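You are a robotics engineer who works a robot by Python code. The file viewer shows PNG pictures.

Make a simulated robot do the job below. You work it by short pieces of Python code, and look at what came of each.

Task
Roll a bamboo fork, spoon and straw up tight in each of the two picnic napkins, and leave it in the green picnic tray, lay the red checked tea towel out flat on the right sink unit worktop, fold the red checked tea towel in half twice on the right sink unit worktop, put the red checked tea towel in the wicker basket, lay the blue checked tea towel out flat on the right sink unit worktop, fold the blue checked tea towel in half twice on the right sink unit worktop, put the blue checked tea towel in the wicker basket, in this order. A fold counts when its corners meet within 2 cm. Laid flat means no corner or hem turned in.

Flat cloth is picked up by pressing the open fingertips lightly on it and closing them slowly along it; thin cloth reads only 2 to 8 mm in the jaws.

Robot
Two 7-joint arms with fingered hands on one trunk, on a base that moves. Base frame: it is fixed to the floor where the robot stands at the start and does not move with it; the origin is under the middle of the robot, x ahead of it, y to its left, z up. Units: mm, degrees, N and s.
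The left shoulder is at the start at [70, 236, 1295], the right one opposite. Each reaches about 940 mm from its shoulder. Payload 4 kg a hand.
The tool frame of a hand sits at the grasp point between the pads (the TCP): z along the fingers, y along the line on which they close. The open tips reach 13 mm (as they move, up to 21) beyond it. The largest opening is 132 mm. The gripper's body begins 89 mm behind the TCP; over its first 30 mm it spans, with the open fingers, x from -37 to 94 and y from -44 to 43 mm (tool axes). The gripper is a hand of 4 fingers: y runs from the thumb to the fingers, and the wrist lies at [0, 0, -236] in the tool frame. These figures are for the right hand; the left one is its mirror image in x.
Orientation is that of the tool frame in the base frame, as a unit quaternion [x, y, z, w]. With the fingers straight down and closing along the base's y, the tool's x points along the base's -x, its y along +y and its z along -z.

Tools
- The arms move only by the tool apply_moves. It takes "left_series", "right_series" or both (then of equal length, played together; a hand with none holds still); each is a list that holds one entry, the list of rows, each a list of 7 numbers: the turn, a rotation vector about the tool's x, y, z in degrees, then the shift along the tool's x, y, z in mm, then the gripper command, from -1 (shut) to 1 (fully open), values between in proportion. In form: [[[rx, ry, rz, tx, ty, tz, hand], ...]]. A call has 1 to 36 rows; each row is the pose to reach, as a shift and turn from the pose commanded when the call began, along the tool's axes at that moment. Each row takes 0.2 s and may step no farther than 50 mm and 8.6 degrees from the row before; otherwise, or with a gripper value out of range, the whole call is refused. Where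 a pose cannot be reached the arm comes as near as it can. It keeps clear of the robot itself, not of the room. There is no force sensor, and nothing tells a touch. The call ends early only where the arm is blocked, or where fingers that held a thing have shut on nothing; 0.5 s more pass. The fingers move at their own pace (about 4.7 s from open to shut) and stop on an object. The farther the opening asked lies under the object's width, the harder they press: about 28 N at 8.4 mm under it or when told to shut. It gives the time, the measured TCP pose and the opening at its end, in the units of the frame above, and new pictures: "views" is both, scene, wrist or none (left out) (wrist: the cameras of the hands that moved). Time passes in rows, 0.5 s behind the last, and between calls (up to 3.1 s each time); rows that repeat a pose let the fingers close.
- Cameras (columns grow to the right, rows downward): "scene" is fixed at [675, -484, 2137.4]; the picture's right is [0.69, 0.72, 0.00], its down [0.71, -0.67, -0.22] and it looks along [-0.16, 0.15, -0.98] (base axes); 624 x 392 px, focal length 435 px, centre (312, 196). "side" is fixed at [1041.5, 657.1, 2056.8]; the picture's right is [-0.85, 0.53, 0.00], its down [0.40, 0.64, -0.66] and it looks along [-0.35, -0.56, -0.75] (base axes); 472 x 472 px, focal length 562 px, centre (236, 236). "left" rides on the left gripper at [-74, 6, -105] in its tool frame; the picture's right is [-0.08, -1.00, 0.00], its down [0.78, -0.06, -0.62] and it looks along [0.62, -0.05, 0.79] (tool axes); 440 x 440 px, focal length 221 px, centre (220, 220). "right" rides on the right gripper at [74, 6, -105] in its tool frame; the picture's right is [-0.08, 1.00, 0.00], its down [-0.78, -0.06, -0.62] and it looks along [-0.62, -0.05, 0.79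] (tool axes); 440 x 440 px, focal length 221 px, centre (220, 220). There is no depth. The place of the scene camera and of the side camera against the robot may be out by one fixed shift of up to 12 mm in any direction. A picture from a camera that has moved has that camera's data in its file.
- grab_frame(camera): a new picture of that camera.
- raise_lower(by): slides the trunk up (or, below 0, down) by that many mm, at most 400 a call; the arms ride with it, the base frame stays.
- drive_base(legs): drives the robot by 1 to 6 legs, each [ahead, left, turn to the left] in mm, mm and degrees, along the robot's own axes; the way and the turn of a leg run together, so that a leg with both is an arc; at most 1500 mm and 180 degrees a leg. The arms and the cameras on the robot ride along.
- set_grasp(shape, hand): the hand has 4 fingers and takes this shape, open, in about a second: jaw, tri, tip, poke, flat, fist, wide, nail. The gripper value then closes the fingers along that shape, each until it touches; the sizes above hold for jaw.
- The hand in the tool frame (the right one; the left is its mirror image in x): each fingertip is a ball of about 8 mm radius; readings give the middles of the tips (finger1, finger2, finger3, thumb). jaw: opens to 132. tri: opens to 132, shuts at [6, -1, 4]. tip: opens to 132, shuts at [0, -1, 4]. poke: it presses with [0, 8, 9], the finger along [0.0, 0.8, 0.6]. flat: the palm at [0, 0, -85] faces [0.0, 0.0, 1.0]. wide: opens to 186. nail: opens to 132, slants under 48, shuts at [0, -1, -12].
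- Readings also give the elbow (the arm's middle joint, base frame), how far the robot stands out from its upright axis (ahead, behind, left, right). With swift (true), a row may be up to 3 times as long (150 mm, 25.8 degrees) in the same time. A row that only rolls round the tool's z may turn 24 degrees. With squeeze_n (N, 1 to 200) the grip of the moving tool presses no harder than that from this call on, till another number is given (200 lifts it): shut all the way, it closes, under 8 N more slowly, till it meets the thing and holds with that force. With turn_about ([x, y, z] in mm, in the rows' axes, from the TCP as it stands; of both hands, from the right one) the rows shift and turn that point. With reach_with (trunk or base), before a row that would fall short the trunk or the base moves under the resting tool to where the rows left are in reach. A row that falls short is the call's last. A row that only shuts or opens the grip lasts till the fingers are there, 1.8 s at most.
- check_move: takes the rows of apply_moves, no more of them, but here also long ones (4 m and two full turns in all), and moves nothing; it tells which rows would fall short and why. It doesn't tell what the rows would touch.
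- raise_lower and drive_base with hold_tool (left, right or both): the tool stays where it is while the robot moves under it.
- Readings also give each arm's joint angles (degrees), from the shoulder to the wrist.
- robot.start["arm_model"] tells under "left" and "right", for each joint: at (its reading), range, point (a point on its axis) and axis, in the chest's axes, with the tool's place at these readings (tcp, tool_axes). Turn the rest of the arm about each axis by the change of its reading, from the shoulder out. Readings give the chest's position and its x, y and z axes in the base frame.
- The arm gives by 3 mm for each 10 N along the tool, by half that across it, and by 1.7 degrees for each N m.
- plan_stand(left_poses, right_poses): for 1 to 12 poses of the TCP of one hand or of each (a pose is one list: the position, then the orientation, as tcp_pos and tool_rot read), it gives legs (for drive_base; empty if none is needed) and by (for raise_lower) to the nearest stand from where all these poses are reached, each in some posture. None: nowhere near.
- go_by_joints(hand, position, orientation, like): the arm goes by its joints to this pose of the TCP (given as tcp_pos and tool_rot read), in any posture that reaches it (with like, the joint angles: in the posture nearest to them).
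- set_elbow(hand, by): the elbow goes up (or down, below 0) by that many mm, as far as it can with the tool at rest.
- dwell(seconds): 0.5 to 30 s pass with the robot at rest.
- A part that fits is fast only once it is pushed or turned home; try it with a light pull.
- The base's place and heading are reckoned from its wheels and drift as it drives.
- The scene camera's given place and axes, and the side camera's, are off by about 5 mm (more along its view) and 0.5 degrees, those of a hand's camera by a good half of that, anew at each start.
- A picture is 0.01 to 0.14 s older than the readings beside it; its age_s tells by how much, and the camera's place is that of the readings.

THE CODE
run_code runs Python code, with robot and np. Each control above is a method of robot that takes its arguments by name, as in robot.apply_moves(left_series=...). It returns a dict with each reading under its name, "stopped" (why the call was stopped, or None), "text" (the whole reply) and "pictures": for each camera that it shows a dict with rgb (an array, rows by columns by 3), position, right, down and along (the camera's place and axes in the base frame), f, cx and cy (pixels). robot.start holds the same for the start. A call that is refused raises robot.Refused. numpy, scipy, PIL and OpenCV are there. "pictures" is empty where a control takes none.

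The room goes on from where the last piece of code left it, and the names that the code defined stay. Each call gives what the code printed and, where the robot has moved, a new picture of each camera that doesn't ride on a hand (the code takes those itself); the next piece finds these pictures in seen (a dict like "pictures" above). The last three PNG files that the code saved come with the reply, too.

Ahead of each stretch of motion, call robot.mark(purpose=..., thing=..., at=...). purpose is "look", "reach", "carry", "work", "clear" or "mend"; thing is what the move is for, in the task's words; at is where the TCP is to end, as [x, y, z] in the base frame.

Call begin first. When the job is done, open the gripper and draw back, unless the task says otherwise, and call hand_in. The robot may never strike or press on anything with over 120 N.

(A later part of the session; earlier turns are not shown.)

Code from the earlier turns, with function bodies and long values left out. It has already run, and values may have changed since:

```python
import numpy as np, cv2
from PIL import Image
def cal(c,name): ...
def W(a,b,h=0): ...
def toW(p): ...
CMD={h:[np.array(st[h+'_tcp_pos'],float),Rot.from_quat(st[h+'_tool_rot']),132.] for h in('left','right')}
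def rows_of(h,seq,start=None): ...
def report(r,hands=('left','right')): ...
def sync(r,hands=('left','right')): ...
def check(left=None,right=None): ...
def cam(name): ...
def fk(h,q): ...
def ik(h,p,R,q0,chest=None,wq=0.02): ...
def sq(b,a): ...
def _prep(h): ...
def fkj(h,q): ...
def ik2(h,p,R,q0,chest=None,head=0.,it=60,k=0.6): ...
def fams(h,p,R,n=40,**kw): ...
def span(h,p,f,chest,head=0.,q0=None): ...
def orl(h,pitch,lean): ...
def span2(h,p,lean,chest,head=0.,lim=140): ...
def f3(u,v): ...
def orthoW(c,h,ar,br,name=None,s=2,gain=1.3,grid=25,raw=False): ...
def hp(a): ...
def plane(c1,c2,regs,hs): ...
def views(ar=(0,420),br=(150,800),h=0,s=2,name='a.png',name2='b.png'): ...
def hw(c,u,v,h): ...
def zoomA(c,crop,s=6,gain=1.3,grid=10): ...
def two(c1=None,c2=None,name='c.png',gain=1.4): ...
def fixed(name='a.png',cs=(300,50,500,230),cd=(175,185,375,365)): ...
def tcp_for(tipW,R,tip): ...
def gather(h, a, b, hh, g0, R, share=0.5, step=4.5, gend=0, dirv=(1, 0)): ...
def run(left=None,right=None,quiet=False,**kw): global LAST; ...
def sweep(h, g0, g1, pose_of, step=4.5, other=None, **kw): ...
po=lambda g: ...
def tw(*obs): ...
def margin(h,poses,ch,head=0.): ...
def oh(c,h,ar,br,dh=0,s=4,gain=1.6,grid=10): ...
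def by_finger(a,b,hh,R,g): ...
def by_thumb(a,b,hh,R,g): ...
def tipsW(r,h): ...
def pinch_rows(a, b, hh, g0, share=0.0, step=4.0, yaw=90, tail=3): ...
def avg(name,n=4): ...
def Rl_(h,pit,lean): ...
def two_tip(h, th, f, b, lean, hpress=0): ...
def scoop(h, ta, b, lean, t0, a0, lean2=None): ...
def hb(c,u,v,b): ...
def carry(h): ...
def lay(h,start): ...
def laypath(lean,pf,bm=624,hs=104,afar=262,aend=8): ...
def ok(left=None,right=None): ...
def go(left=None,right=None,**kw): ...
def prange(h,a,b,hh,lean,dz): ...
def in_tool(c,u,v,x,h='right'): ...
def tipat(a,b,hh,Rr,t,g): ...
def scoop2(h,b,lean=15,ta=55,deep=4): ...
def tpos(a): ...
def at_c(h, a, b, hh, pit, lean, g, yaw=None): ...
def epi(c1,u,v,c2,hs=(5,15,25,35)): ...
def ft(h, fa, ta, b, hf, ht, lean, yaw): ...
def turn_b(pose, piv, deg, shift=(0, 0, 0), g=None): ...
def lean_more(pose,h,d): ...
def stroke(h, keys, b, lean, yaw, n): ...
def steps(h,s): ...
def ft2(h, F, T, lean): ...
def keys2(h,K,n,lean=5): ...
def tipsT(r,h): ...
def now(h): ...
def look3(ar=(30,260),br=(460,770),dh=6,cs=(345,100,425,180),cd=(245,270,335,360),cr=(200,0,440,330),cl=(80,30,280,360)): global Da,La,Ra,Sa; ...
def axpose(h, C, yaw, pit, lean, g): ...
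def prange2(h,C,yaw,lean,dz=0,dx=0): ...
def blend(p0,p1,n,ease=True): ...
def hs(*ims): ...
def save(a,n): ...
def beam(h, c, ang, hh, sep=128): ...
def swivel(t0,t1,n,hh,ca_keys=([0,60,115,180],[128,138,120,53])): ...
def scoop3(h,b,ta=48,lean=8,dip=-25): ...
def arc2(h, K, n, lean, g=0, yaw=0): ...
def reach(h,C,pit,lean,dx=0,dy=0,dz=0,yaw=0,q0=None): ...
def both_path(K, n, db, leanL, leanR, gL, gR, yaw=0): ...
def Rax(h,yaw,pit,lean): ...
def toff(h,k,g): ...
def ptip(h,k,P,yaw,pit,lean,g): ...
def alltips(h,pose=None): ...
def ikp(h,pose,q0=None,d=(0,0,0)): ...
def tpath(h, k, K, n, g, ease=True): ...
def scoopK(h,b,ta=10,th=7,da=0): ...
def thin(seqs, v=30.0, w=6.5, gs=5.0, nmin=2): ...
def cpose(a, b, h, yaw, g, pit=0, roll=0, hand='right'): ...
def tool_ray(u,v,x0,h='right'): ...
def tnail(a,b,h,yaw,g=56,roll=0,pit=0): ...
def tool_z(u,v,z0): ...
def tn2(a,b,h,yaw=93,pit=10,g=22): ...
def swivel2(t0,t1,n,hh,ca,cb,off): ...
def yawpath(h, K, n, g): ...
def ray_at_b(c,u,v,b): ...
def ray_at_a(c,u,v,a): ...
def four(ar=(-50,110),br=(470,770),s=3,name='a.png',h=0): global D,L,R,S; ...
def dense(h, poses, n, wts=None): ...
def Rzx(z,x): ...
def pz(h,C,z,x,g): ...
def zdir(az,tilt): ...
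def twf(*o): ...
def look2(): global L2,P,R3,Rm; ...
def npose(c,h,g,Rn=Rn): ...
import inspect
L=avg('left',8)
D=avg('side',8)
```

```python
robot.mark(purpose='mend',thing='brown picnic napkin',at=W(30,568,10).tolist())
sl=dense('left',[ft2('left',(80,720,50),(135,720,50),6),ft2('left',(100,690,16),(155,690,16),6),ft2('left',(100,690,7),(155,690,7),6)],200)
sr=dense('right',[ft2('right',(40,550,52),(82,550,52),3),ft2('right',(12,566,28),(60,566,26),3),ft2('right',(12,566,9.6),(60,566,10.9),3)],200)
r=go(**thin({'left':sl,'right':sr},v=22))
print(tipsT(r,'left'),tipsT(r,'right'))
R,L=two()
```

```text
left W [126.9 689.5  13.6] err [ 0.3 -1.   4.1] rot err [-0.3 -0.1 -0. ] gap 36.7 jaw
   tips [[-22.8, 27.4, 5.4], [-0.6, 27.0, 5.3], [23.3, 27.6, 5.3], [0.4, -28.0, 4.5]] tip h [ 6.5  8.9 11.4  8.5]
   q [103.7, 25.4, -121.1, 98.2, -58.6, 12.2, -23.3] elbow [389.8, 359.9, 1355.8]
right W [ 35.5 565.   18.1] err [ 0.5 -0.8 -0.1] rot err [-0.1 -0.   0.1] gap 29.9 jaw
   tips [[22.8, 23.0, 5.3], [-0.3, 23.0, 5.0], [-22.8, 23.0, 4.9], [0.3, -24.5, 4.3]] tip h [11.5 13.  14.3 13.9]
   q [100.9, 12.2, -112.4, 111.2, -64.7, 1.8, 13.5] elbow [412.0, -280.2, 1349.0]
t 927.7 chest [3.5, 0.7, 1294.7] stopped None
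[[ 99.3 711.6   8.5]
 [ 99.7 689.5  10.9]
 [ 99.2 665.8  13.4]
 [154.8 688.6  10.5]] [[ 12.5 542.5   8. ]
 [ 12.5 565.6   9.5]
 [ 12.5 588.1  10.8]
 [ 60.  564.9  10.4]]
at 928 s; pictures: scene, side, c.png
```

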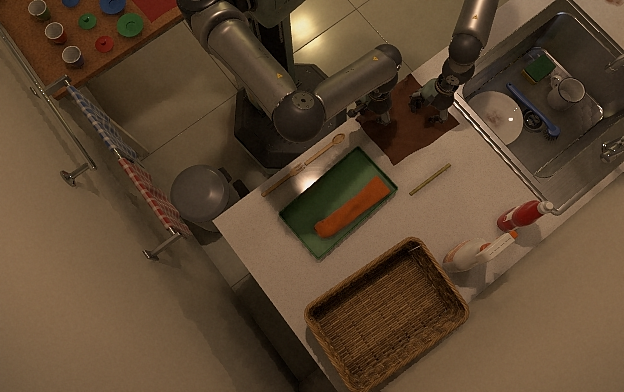

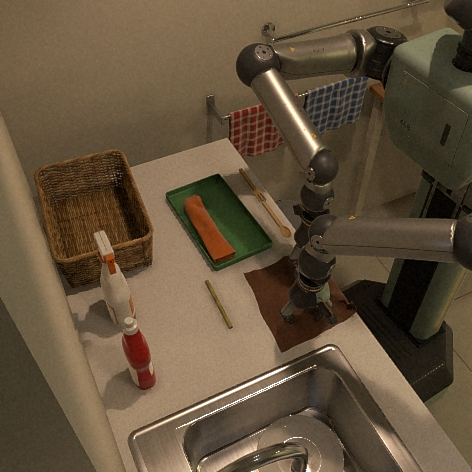

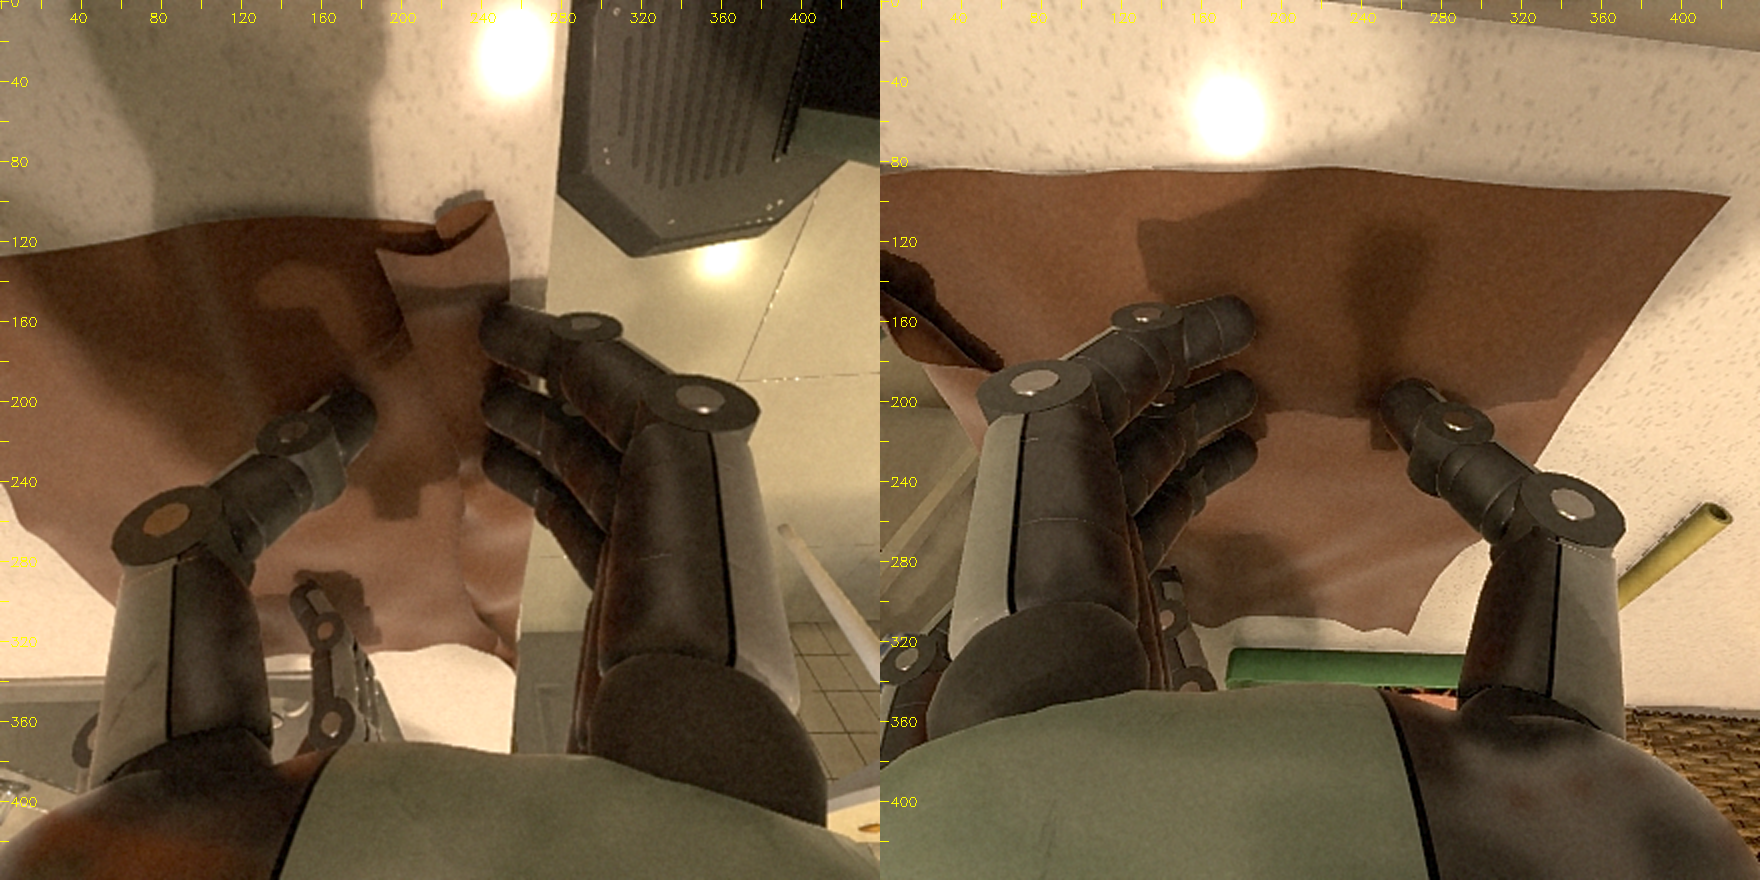

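```python
s=keys2('right',[now('right'),(12,566,9.8,42,566,10.6),(11,566,11,31,566,10.8)],6,3)
p=s[-1]; s+=[(p[0],p[1],0.)]*2
r=go(right=s,squeeze_n=12)
R=avg('right',2); two(R)
```

```text
right W [ 21.  564.9  18.9] err [ 0.7 -0.8 -0. ] rot err [-0.1 -0.2  0.1] gap 4.6 jaw
   tips [[22.8, 5.4, 3.2], [-0.7, 9.7, 4.9], [-23.3, 4.8, 2.1], [0.5, -3.0, -1.2]] tip h [14.8 14.6 18.4 19.9]
   q [100.2, 12.7, -111.4, 111.3, -64.8, 5.0, 13.3] elbow [412.1, -284.0, 1345.1]
t 930.1 chest [3.7, 0.5, 1294.7] stopped None
at 930 s; pictures: scene, side, c.png
```

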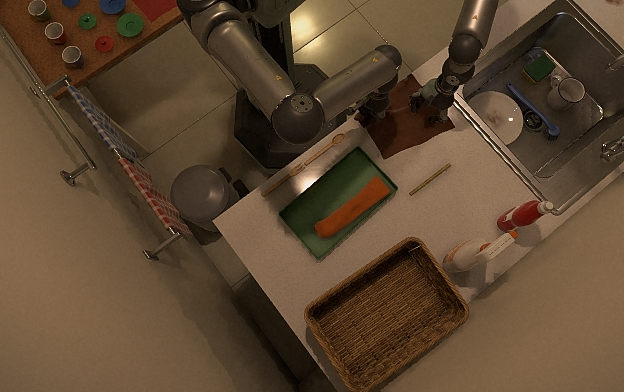

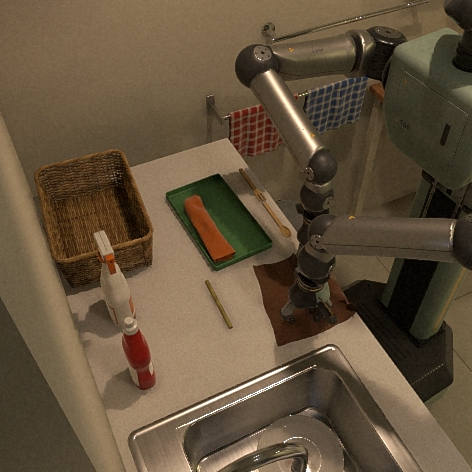

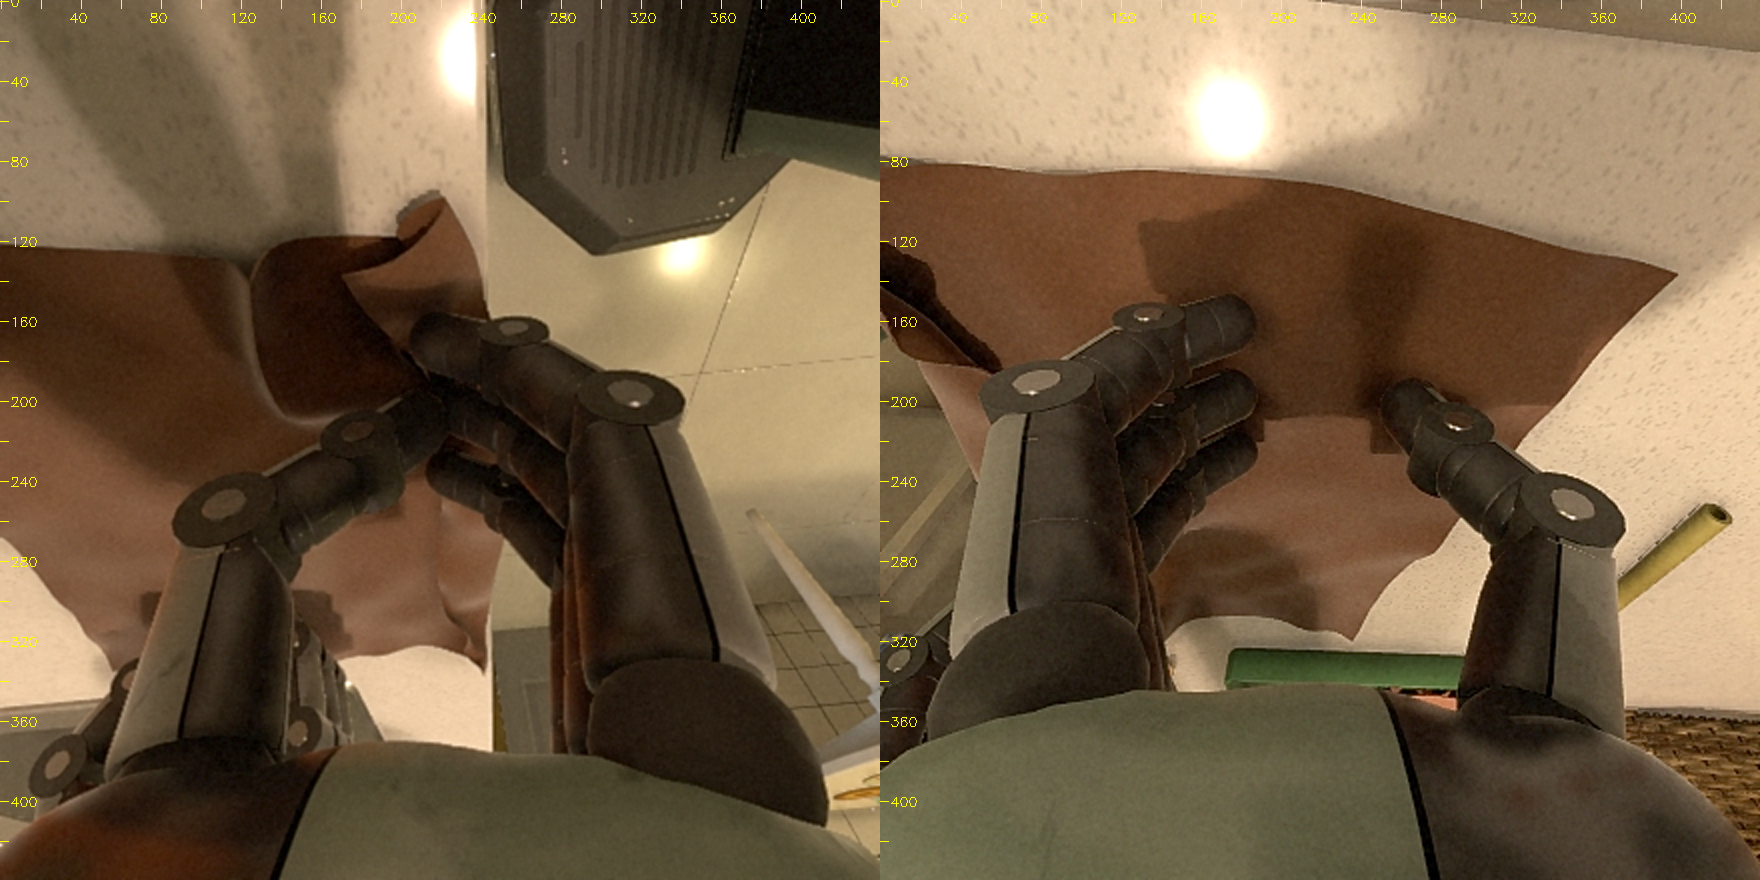

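```python
s=arc2('right',[(21,566,11,0),(12,568,24,-4),(-5,572,28,-10),(-22,576,24,-14)],8,3)
r=go(right=s)
R,L=two(); S,D=fixed(cs=(350,40,490,180),cd=(220,230,360,370))
```

```text
right W [-23.6 575.1  31.4] err [ 0.4 -0.6 -0.2] rot err [ 0.1 -0.1  0. ] gap 0.4 jaw
   tips [[23.0, 5.1, 4.2], [0.3, 8.6, 6.4], [-22.6, 6.1, 4.6], [0.0, -6.6, 1.7]] tip h [24.9 23.1 26.6 31.4]
   q [106.1, 0.9, -112.6, 126.9, -69.2, -13.0, 39.0] elbow [407.9, -211.8, 1378.0]
t 932.3 chest [3.4, 0.7, 1293.1] stopped None
at 933 s; pictures: scene, side, c.png, a.png
```

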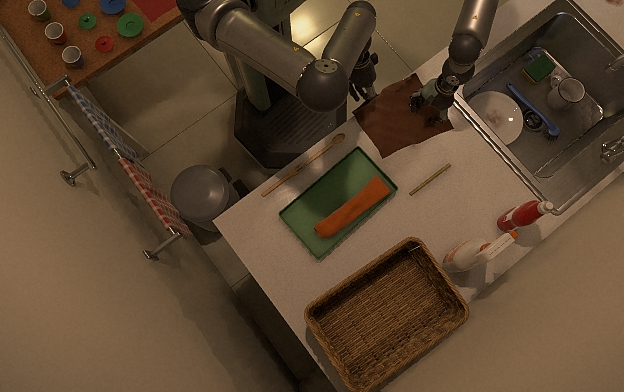

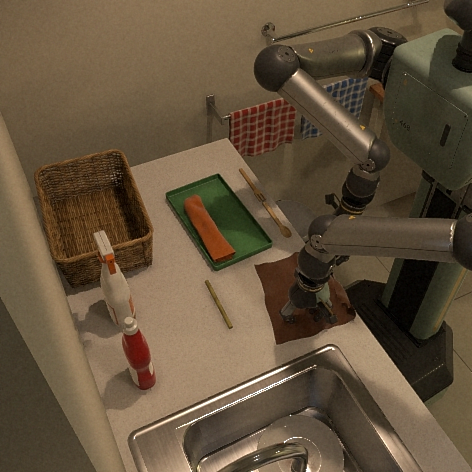

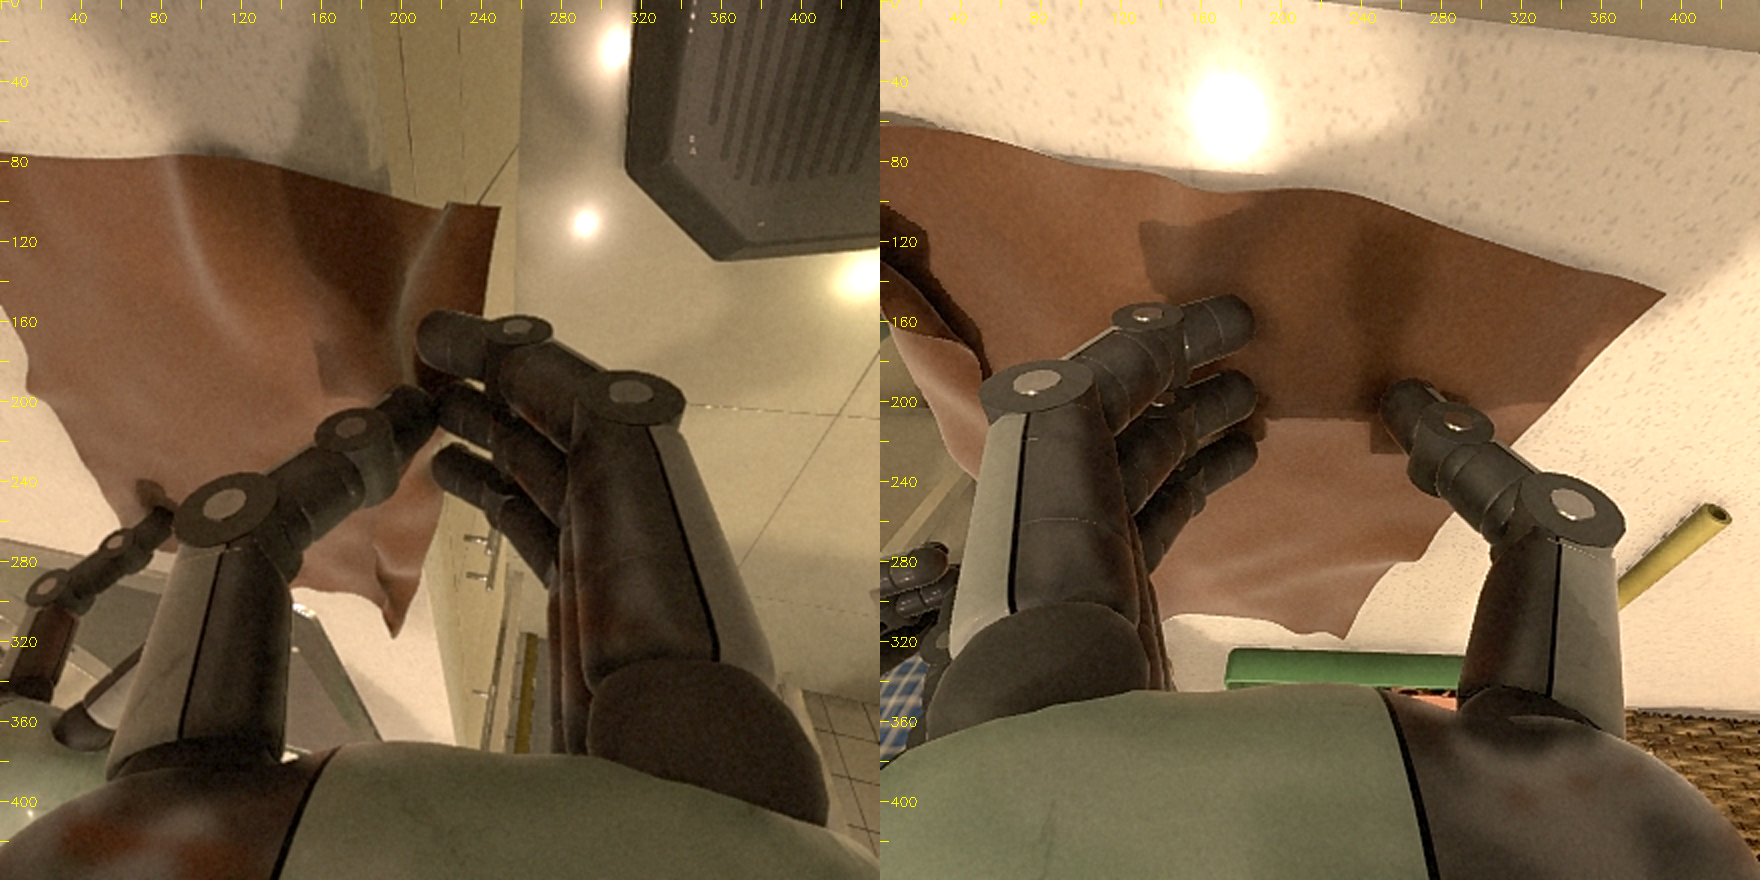

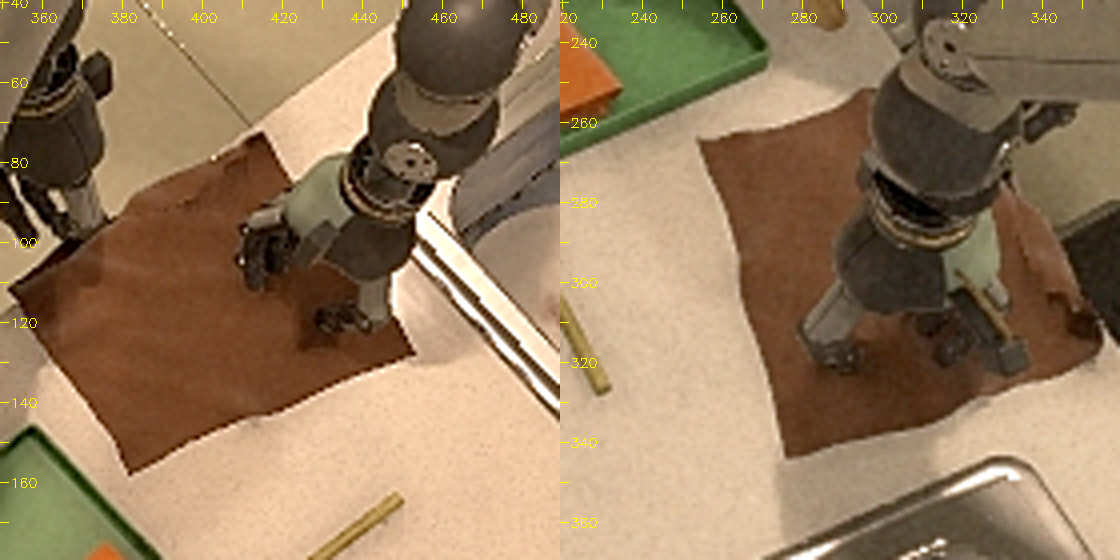

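```python
four(ar=(-70,250),br=(480,800),s=2.25)
S=avg('scene',8);D=avg('side',8)
Image.fromarray(np.hstack([zoomA(S,(370,60,430,120),12,2.0,20),zoomA(D,(315,265,375,325),12,1.7,20)])).save('b.png')
```

```text
at 933 s; pictures: a.png, b.png
```

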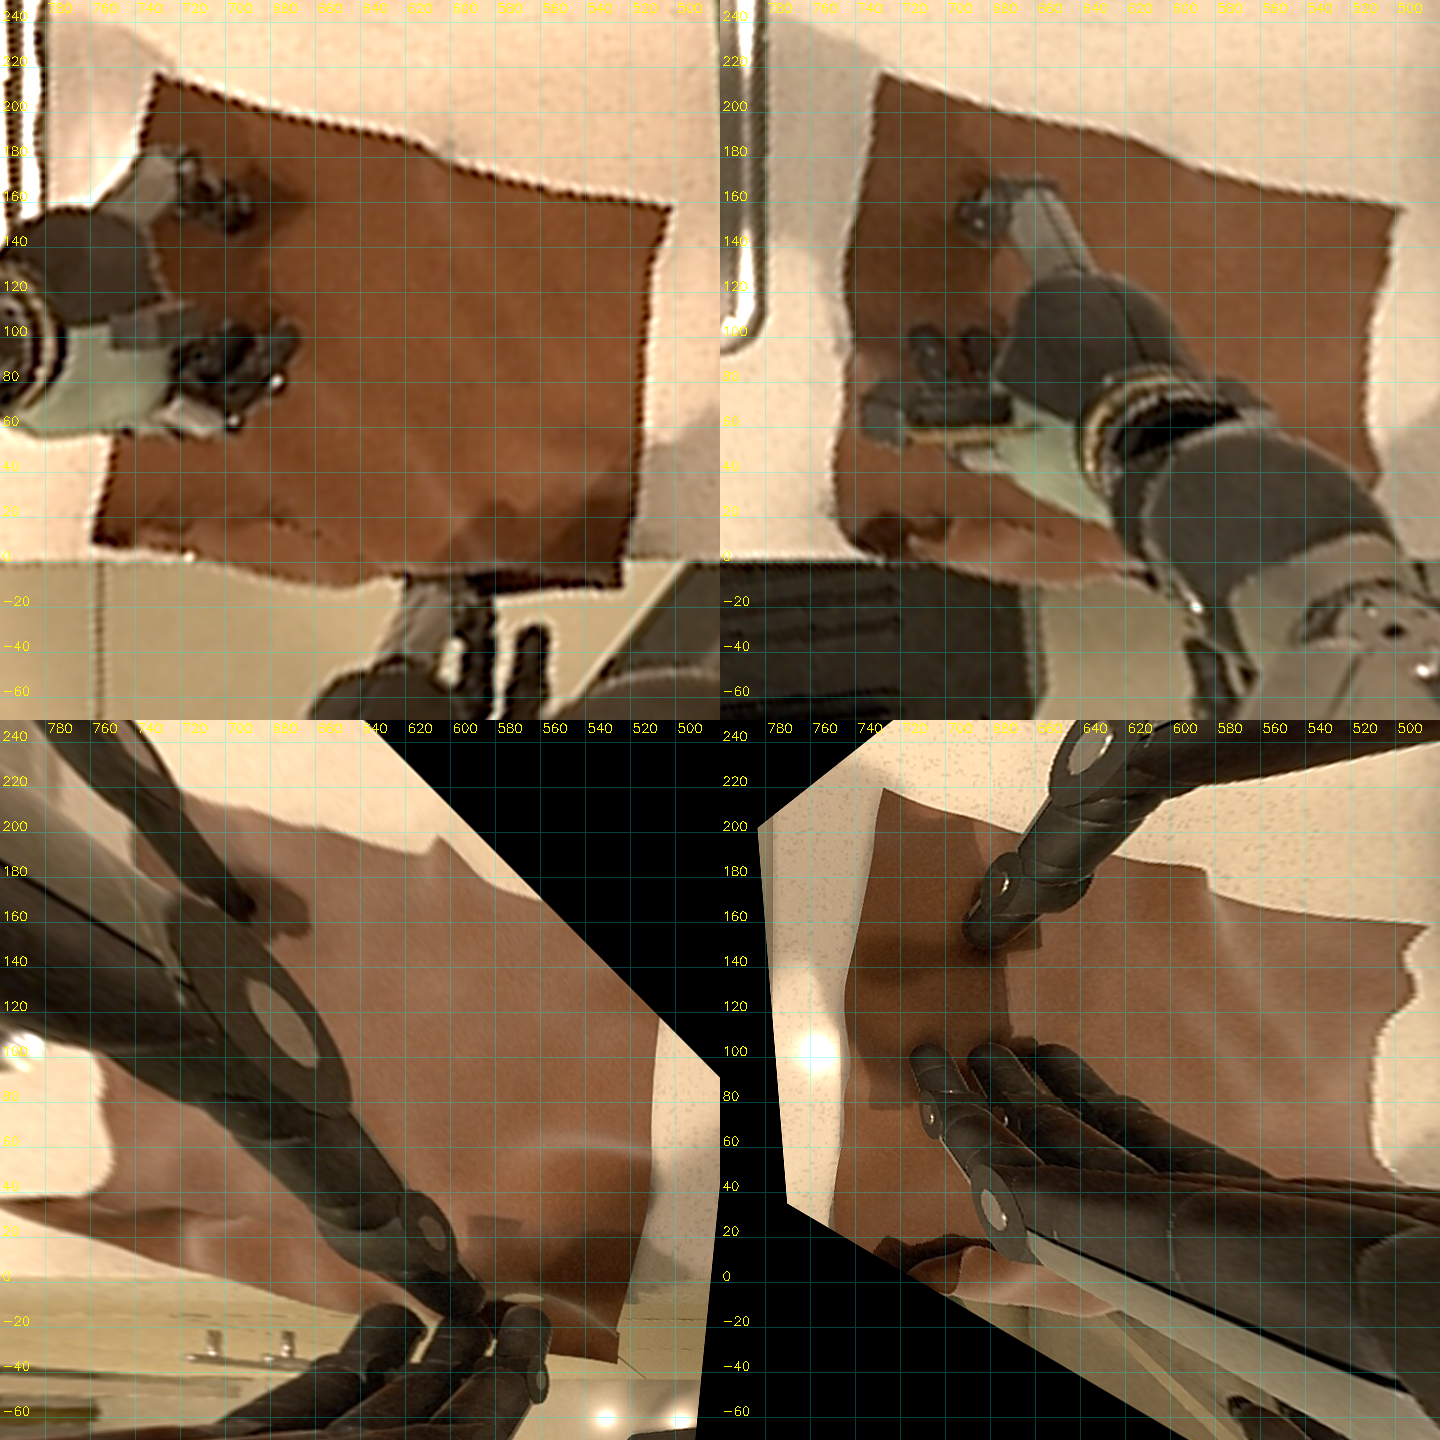

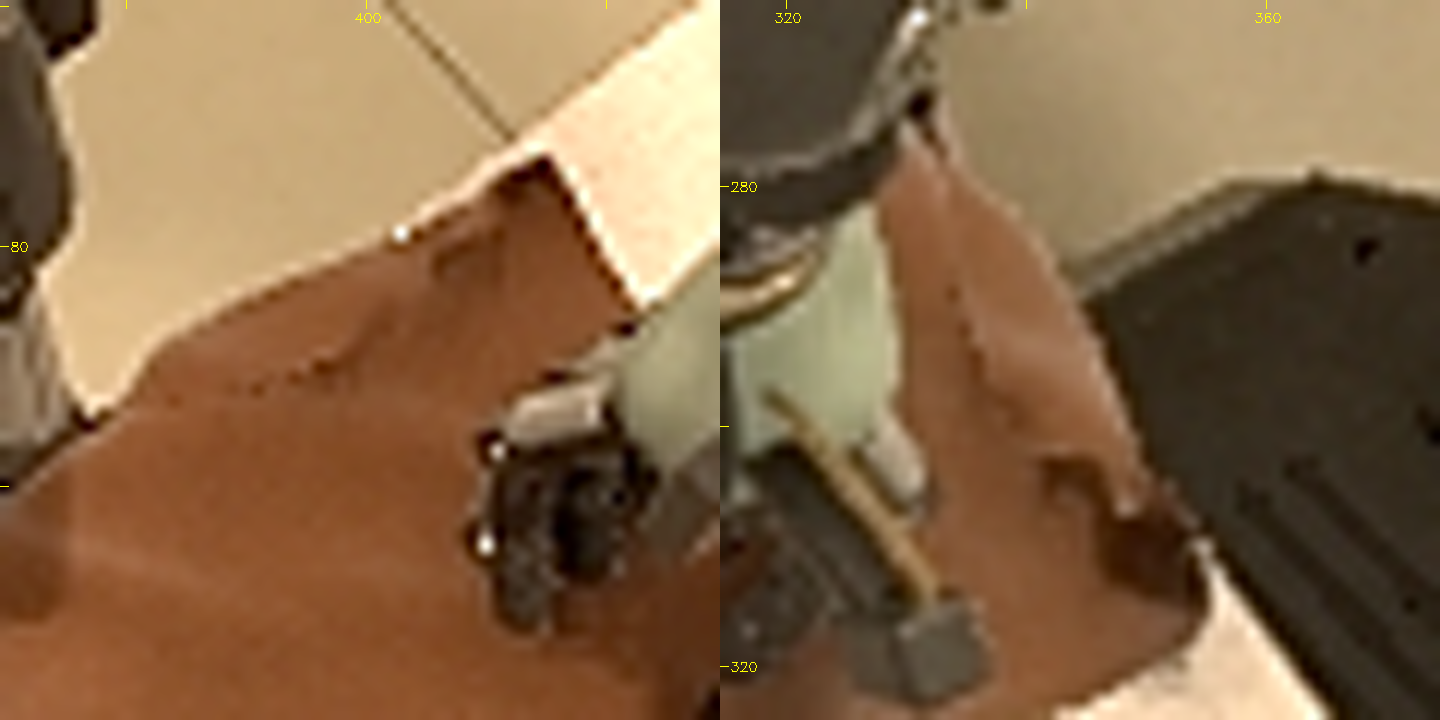

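```python
R=avg('right',6); L=avg('left',6)
Image.fromarray(np.hstack([zoomA(R,(160,190,260,330),7,1.9,20),zoomA(L,(0,110,100,250),7,1.7,20)])).save('a.png')
print(toW(R['position']),toW(L['position']))
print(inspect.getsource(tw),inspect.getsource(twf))
```

```text
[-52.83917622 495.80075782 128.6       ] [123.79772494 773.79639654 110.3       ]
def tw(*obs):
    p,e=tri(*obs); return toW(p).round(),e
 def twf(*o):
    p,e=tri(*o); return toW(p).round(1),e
at 933 s; pictures: a.png
```

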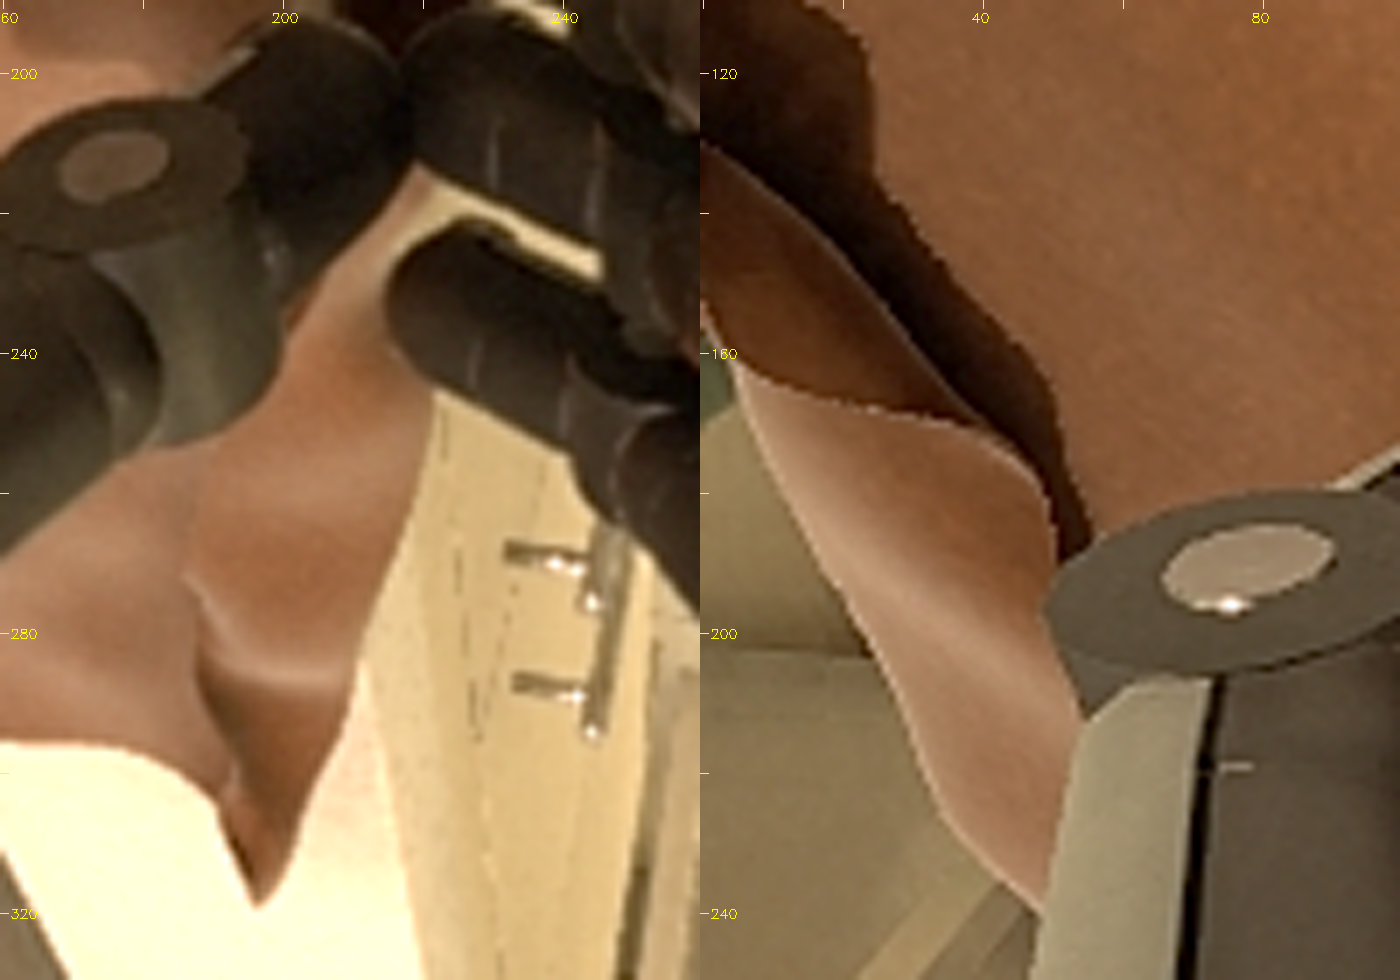

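```python
S=cal(avg('scene',8),'scene'); D=cal(avg('side',8),'side'); Rc=cal(R,'right'); Lc=cal(L,'left')
Image.fromarray(np.hstack([zoomA(R,(170,80,270,230),6,2.2,20),zoomA(S,(340,75,400,135),15,2.2,20)])).save('a.png')
print(tw((Rc,222,100),(S,352,111)),tw((Rc,248,102),(S,352,111)))
print(tw((Rc,196,319),(S,415,72)),tw((Rc,186,272),(S,398,89)))
```

```text
(array([-18., 531., -19.]), [1.6, 1.6]) (array([-28., 543., -55.]), [2.5, 2.5])
(array([ 17., 744.,  29.]), [1.5, 1.5]) (array([ 23., 676.,  14.]), [0.4, 0.4])
at 933 s; pictures: a.png
```

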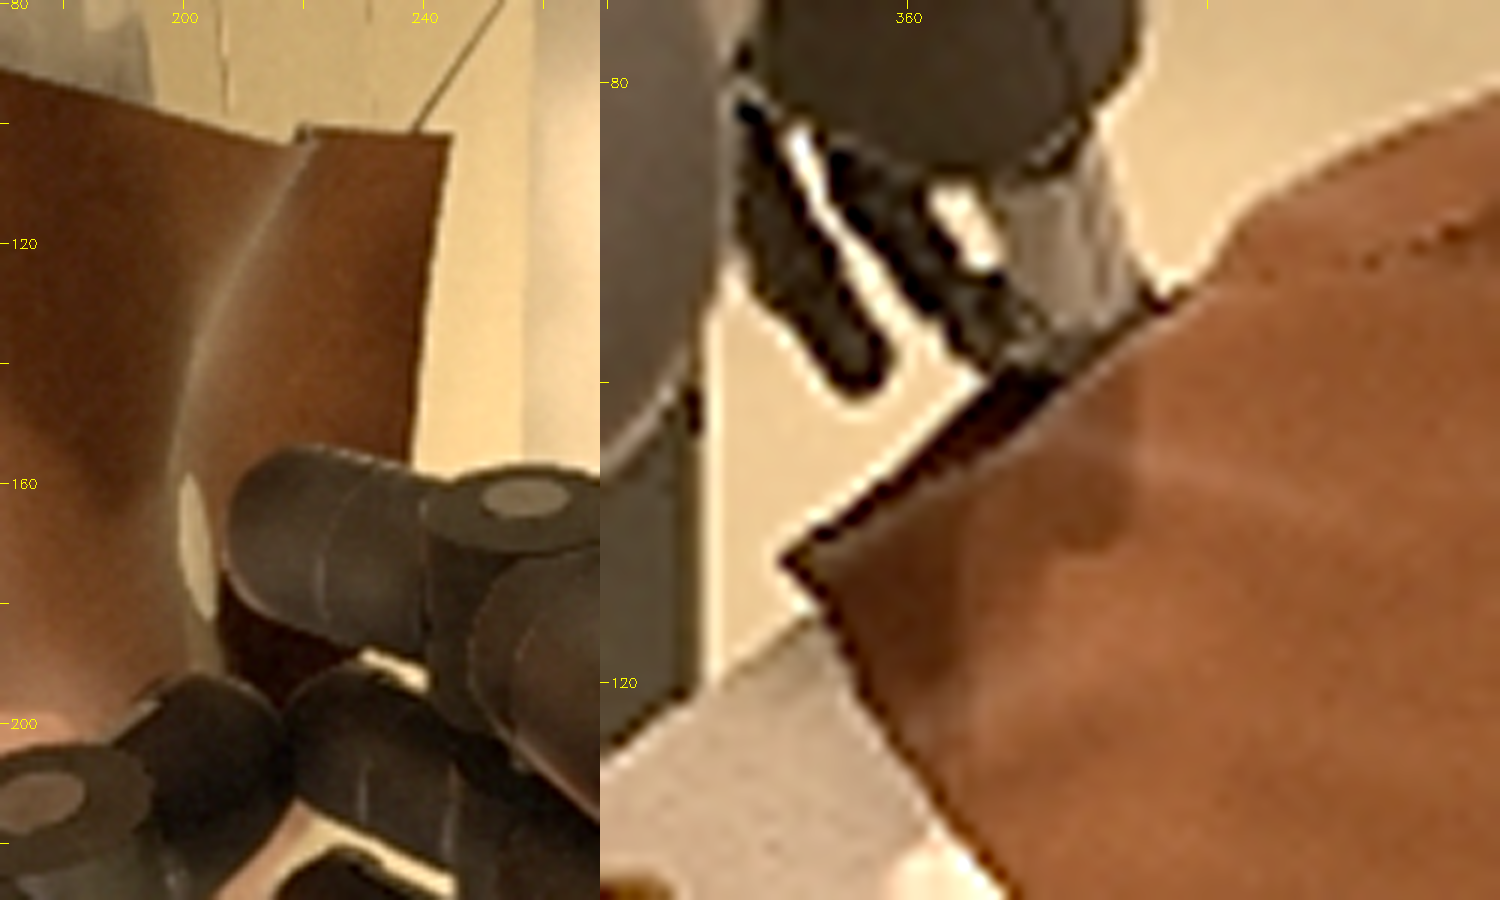

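```python
robot.mark(purpose='mend',thing='brown picnic napkin',at=W(40,700,10).tolist())
sl=dense('left',[ft2('left',(88,693,19),(142,693,19),4),ft2('left',(62,700,18),(112,700,18),1),ft2('left',(55,700,12),(105,700,7.5),0)],200)
sr=dense('right',[ft2('right',(20,560,42),(44,560,42),3),ft2('right',(100,542,30),(140,540,30),1),ft2('right',(108,540,7.3),(148,538,7.3),0)],200)
t=thin({'left':sl,'right':sr},v=24)
t['left']+=keys2('left',[(55,700,12,105,700,7.5),(20,700,11.3,105,700,7.3),(-5,700,10.5,105,700,7.3),(-28,700,7,105,700,7.3)],15,0)
r=go(**t,squeeze_n=8)
print(tipsT(r,'left'),tipsT(r,'right'))
R,L=two(); S,D=fixed(cs=(350,40,490,180),cd=(235,230,375,370))
```

```text
left W [ 37.7 699.2   9.8] err [ 0.2 -0.8  0.1] rot err [ 0.1  0.3 -0.2] gap 107.4 jaw
   tips [[-23.2, 63.7, 5.5], [-0.5, 64.0, 6.2], [23.7, 62.8, 4.7], [0.7, -68.7, 2.5]] tip h [4.5 3.9 5.5 7. ]
   q [105.8, 28.5, -121.7, 117.8, -62.3, 1.7, -9.7] elbow [379.9, 378.1, 1363.8]
right W [128.3 538.8  16.5] err [ 1.2 -0.3  1.2] rot err [ 0.2  0.  -0.2] gap 22.9 jaw
   tips [[23.2, 19.2, 4.8], [-0.3, 18.7, 5.0], [-23.1, 18.2, 4.6], [0.1, -22.3, 4.5]] tip h [12.1 11.9 12.3 11.5]
   q [103.0, 11.5, -118.0, 94.1, -63.8, 12.0, 0.4] elbow [410.1, -277.0, 1356.9]
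t 938.5 chest [3.9, 0.5, 1293.4] stopped None
[[-26.1 722.1   6.5]
 [-26.3 699.4   5.9]
 [-25.  675.2   7.5]
 [106.4 698.8   9. ]] [[107.9 516.5   8.6]
 [109.5 539.9   8.4]
 [111.1 562.7   8.8]
 [150.4 537.6   8. ]]
at 940 s; pictures: scene, side, c.png, a.png
```

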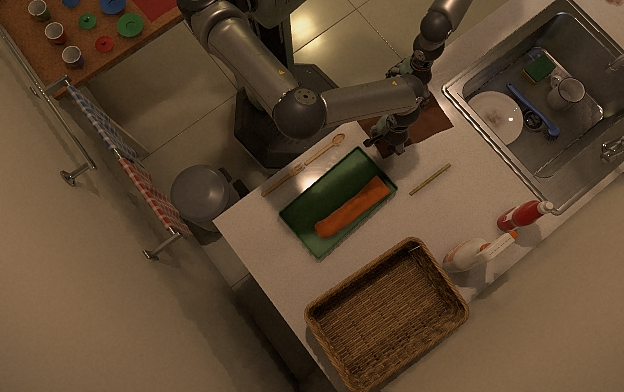

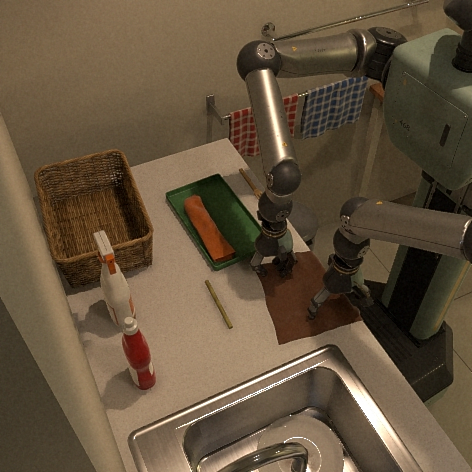

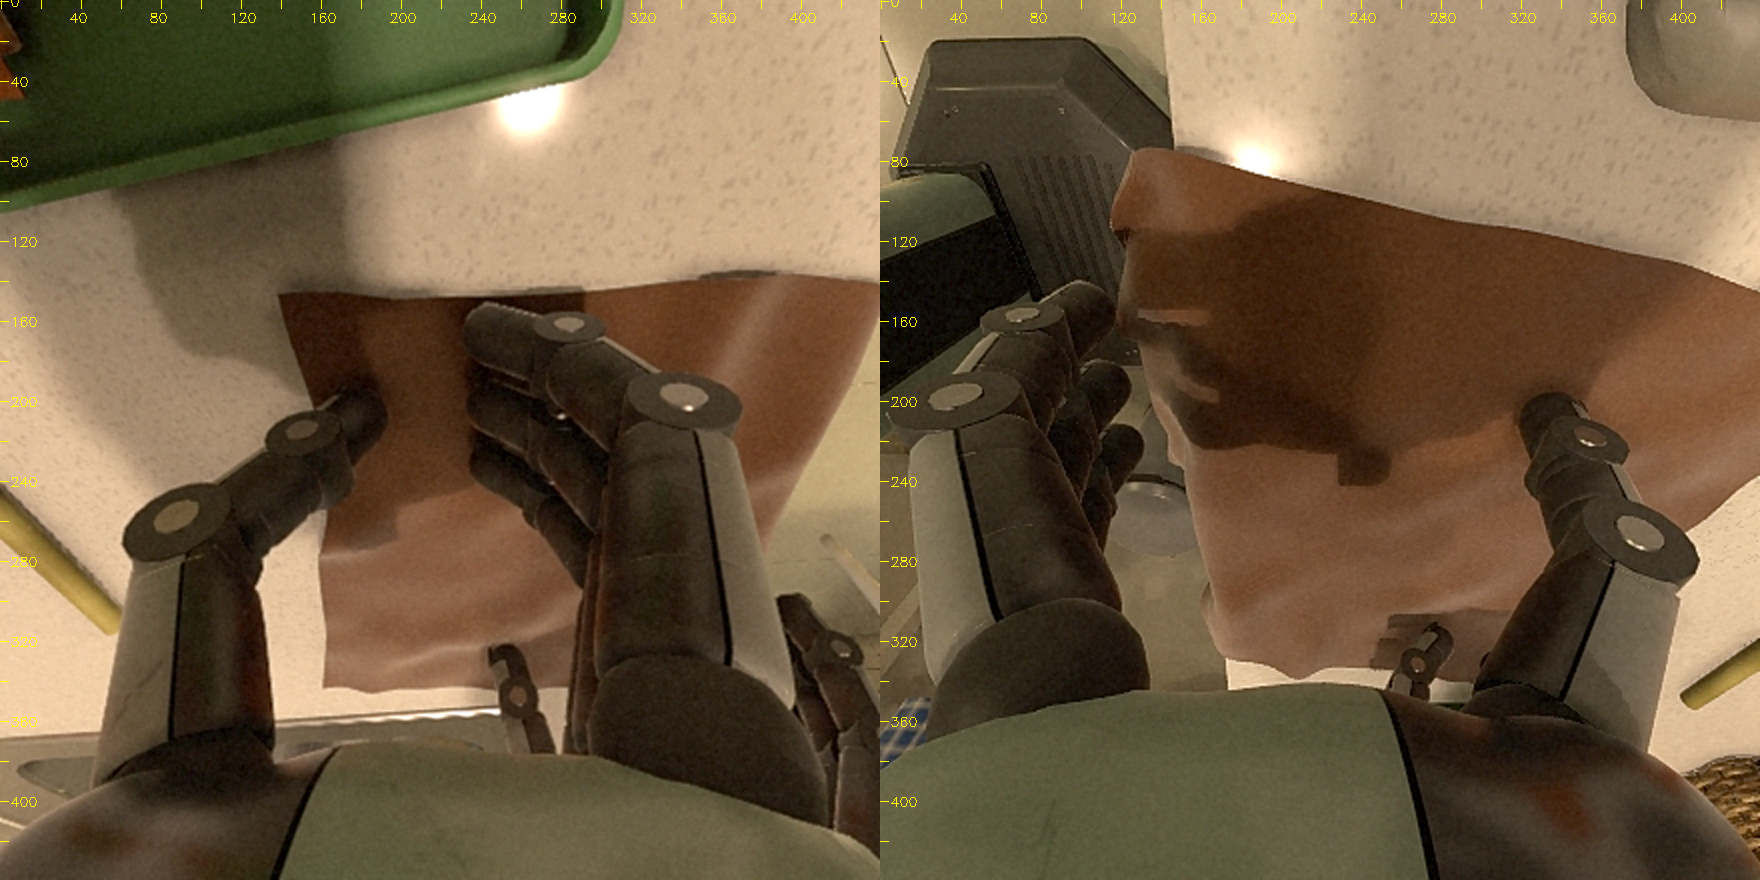

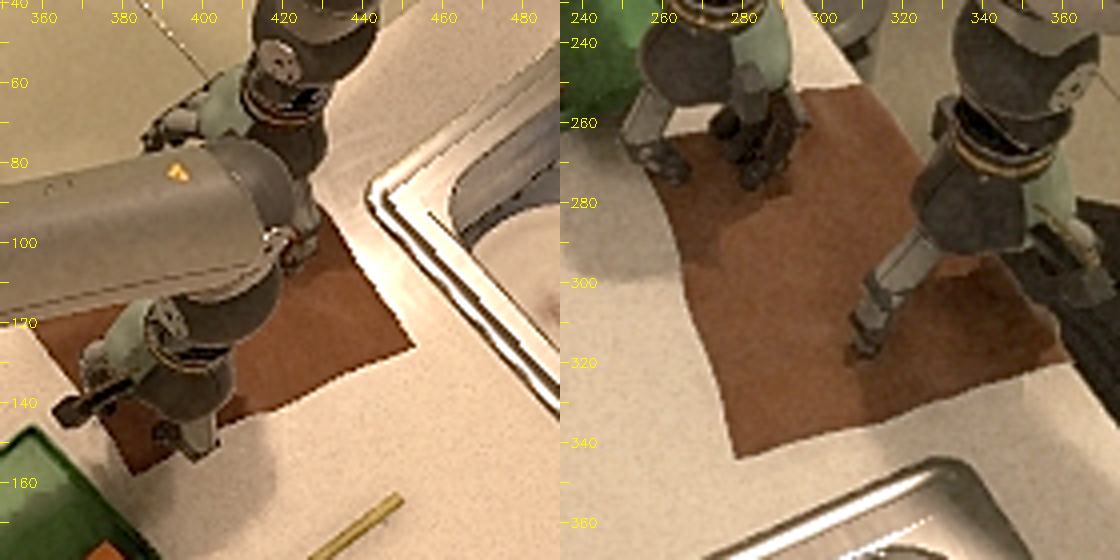

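```python
robot.mark(purpose='mend',thing='brown picnic napkin',at=W(206,536,10).tolist())
def hp(h,c,ang,hh,sep,lean=0):
    d=np.array([np.cos(np.radians(ang)),np.sin(np.radians(ang))])*sep/2
    return ft2(h,(*(np.array(c)-d),hh),(*(np.array(c)+d),hh),lean)
sl=dense('left',[hp('left',(45,700),0,22,120),hp('left',(120,704),-10,26,80),hp('left',(150,705),-14,16,64),hp('left',(150,705),-14,7.2,64)],200)
t=thin({'left':sl},v=24)
n=len(t['left']); t['right']=[tuple(CMD['right'])]*n
N=12
for k in range(1,N+1):
    u=k/N; e=0.6*u+0.4*(3*u*u-2*u**3)
    t['left'].append(hp('left',np.array((150,705))+e*np.array((39,4)),-14+14*e,7.2,64))
    t['right'].append(hp('right',np.array((128,539))+e*np.array((81,-4)),-3+14*e,7.3,40))
r=go(**t)
print(tipsT(r,'left'),tipsT(r,'right'))
four(ar=(-50,270),br=(470,790),s=2.25)
```

```text
left W [188.5 706.7  12.2] err [ 0.5 -2.3  2.5] rot err [0.1 0.  0.2] gap 36.7 jaw
   tips [[-23.1, 25.0, 5.0], [0.5, 25.3, 5.1], [23.3, 23.8, 4.7], [0.3, -27.5, 2.9]] tip h [7.5 7.5 7.9 8.9]
   q [102.6, 17.1, -123.0, 81.9, -62.9, 16.4, -30.9] elbow [405.1, 312.0, 1351.8]
right W [209.8 534.5  16.4] err [ 1.7 -0.3  1.1] rot err [ 0.1 -0.2  0.1] gap 20.9 jaw
   tips [[23.2, 19.2, 4.8], [-0.3, 18.7, 5.0], [-23.1, 18.2, 4.6], [-0.3, -20.6, 3.8]] tip h [11.9 11.8 12.3 12.1]
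   q [102.7, 5.9, -124.1, 74.6, -61.5, 21.6, -25.1] elbow [413.7, -245.0, 1354.0]
t 945.5 chest [4.7, 0.2, 1294.1] stopped None
[[163.5 729.9   9.5]
 [163.2 706.3   9.5]
 [164.6 683.5   9.9]
 [216.  706.4  10.9]] [[195.2 508.1   8.4]
 [191.3 531.3   8.3]
 [187.5 553.8   8.8]
 [229.9 538.7   8.6]]
at 946 s; pictures: scene, side, a.png
```

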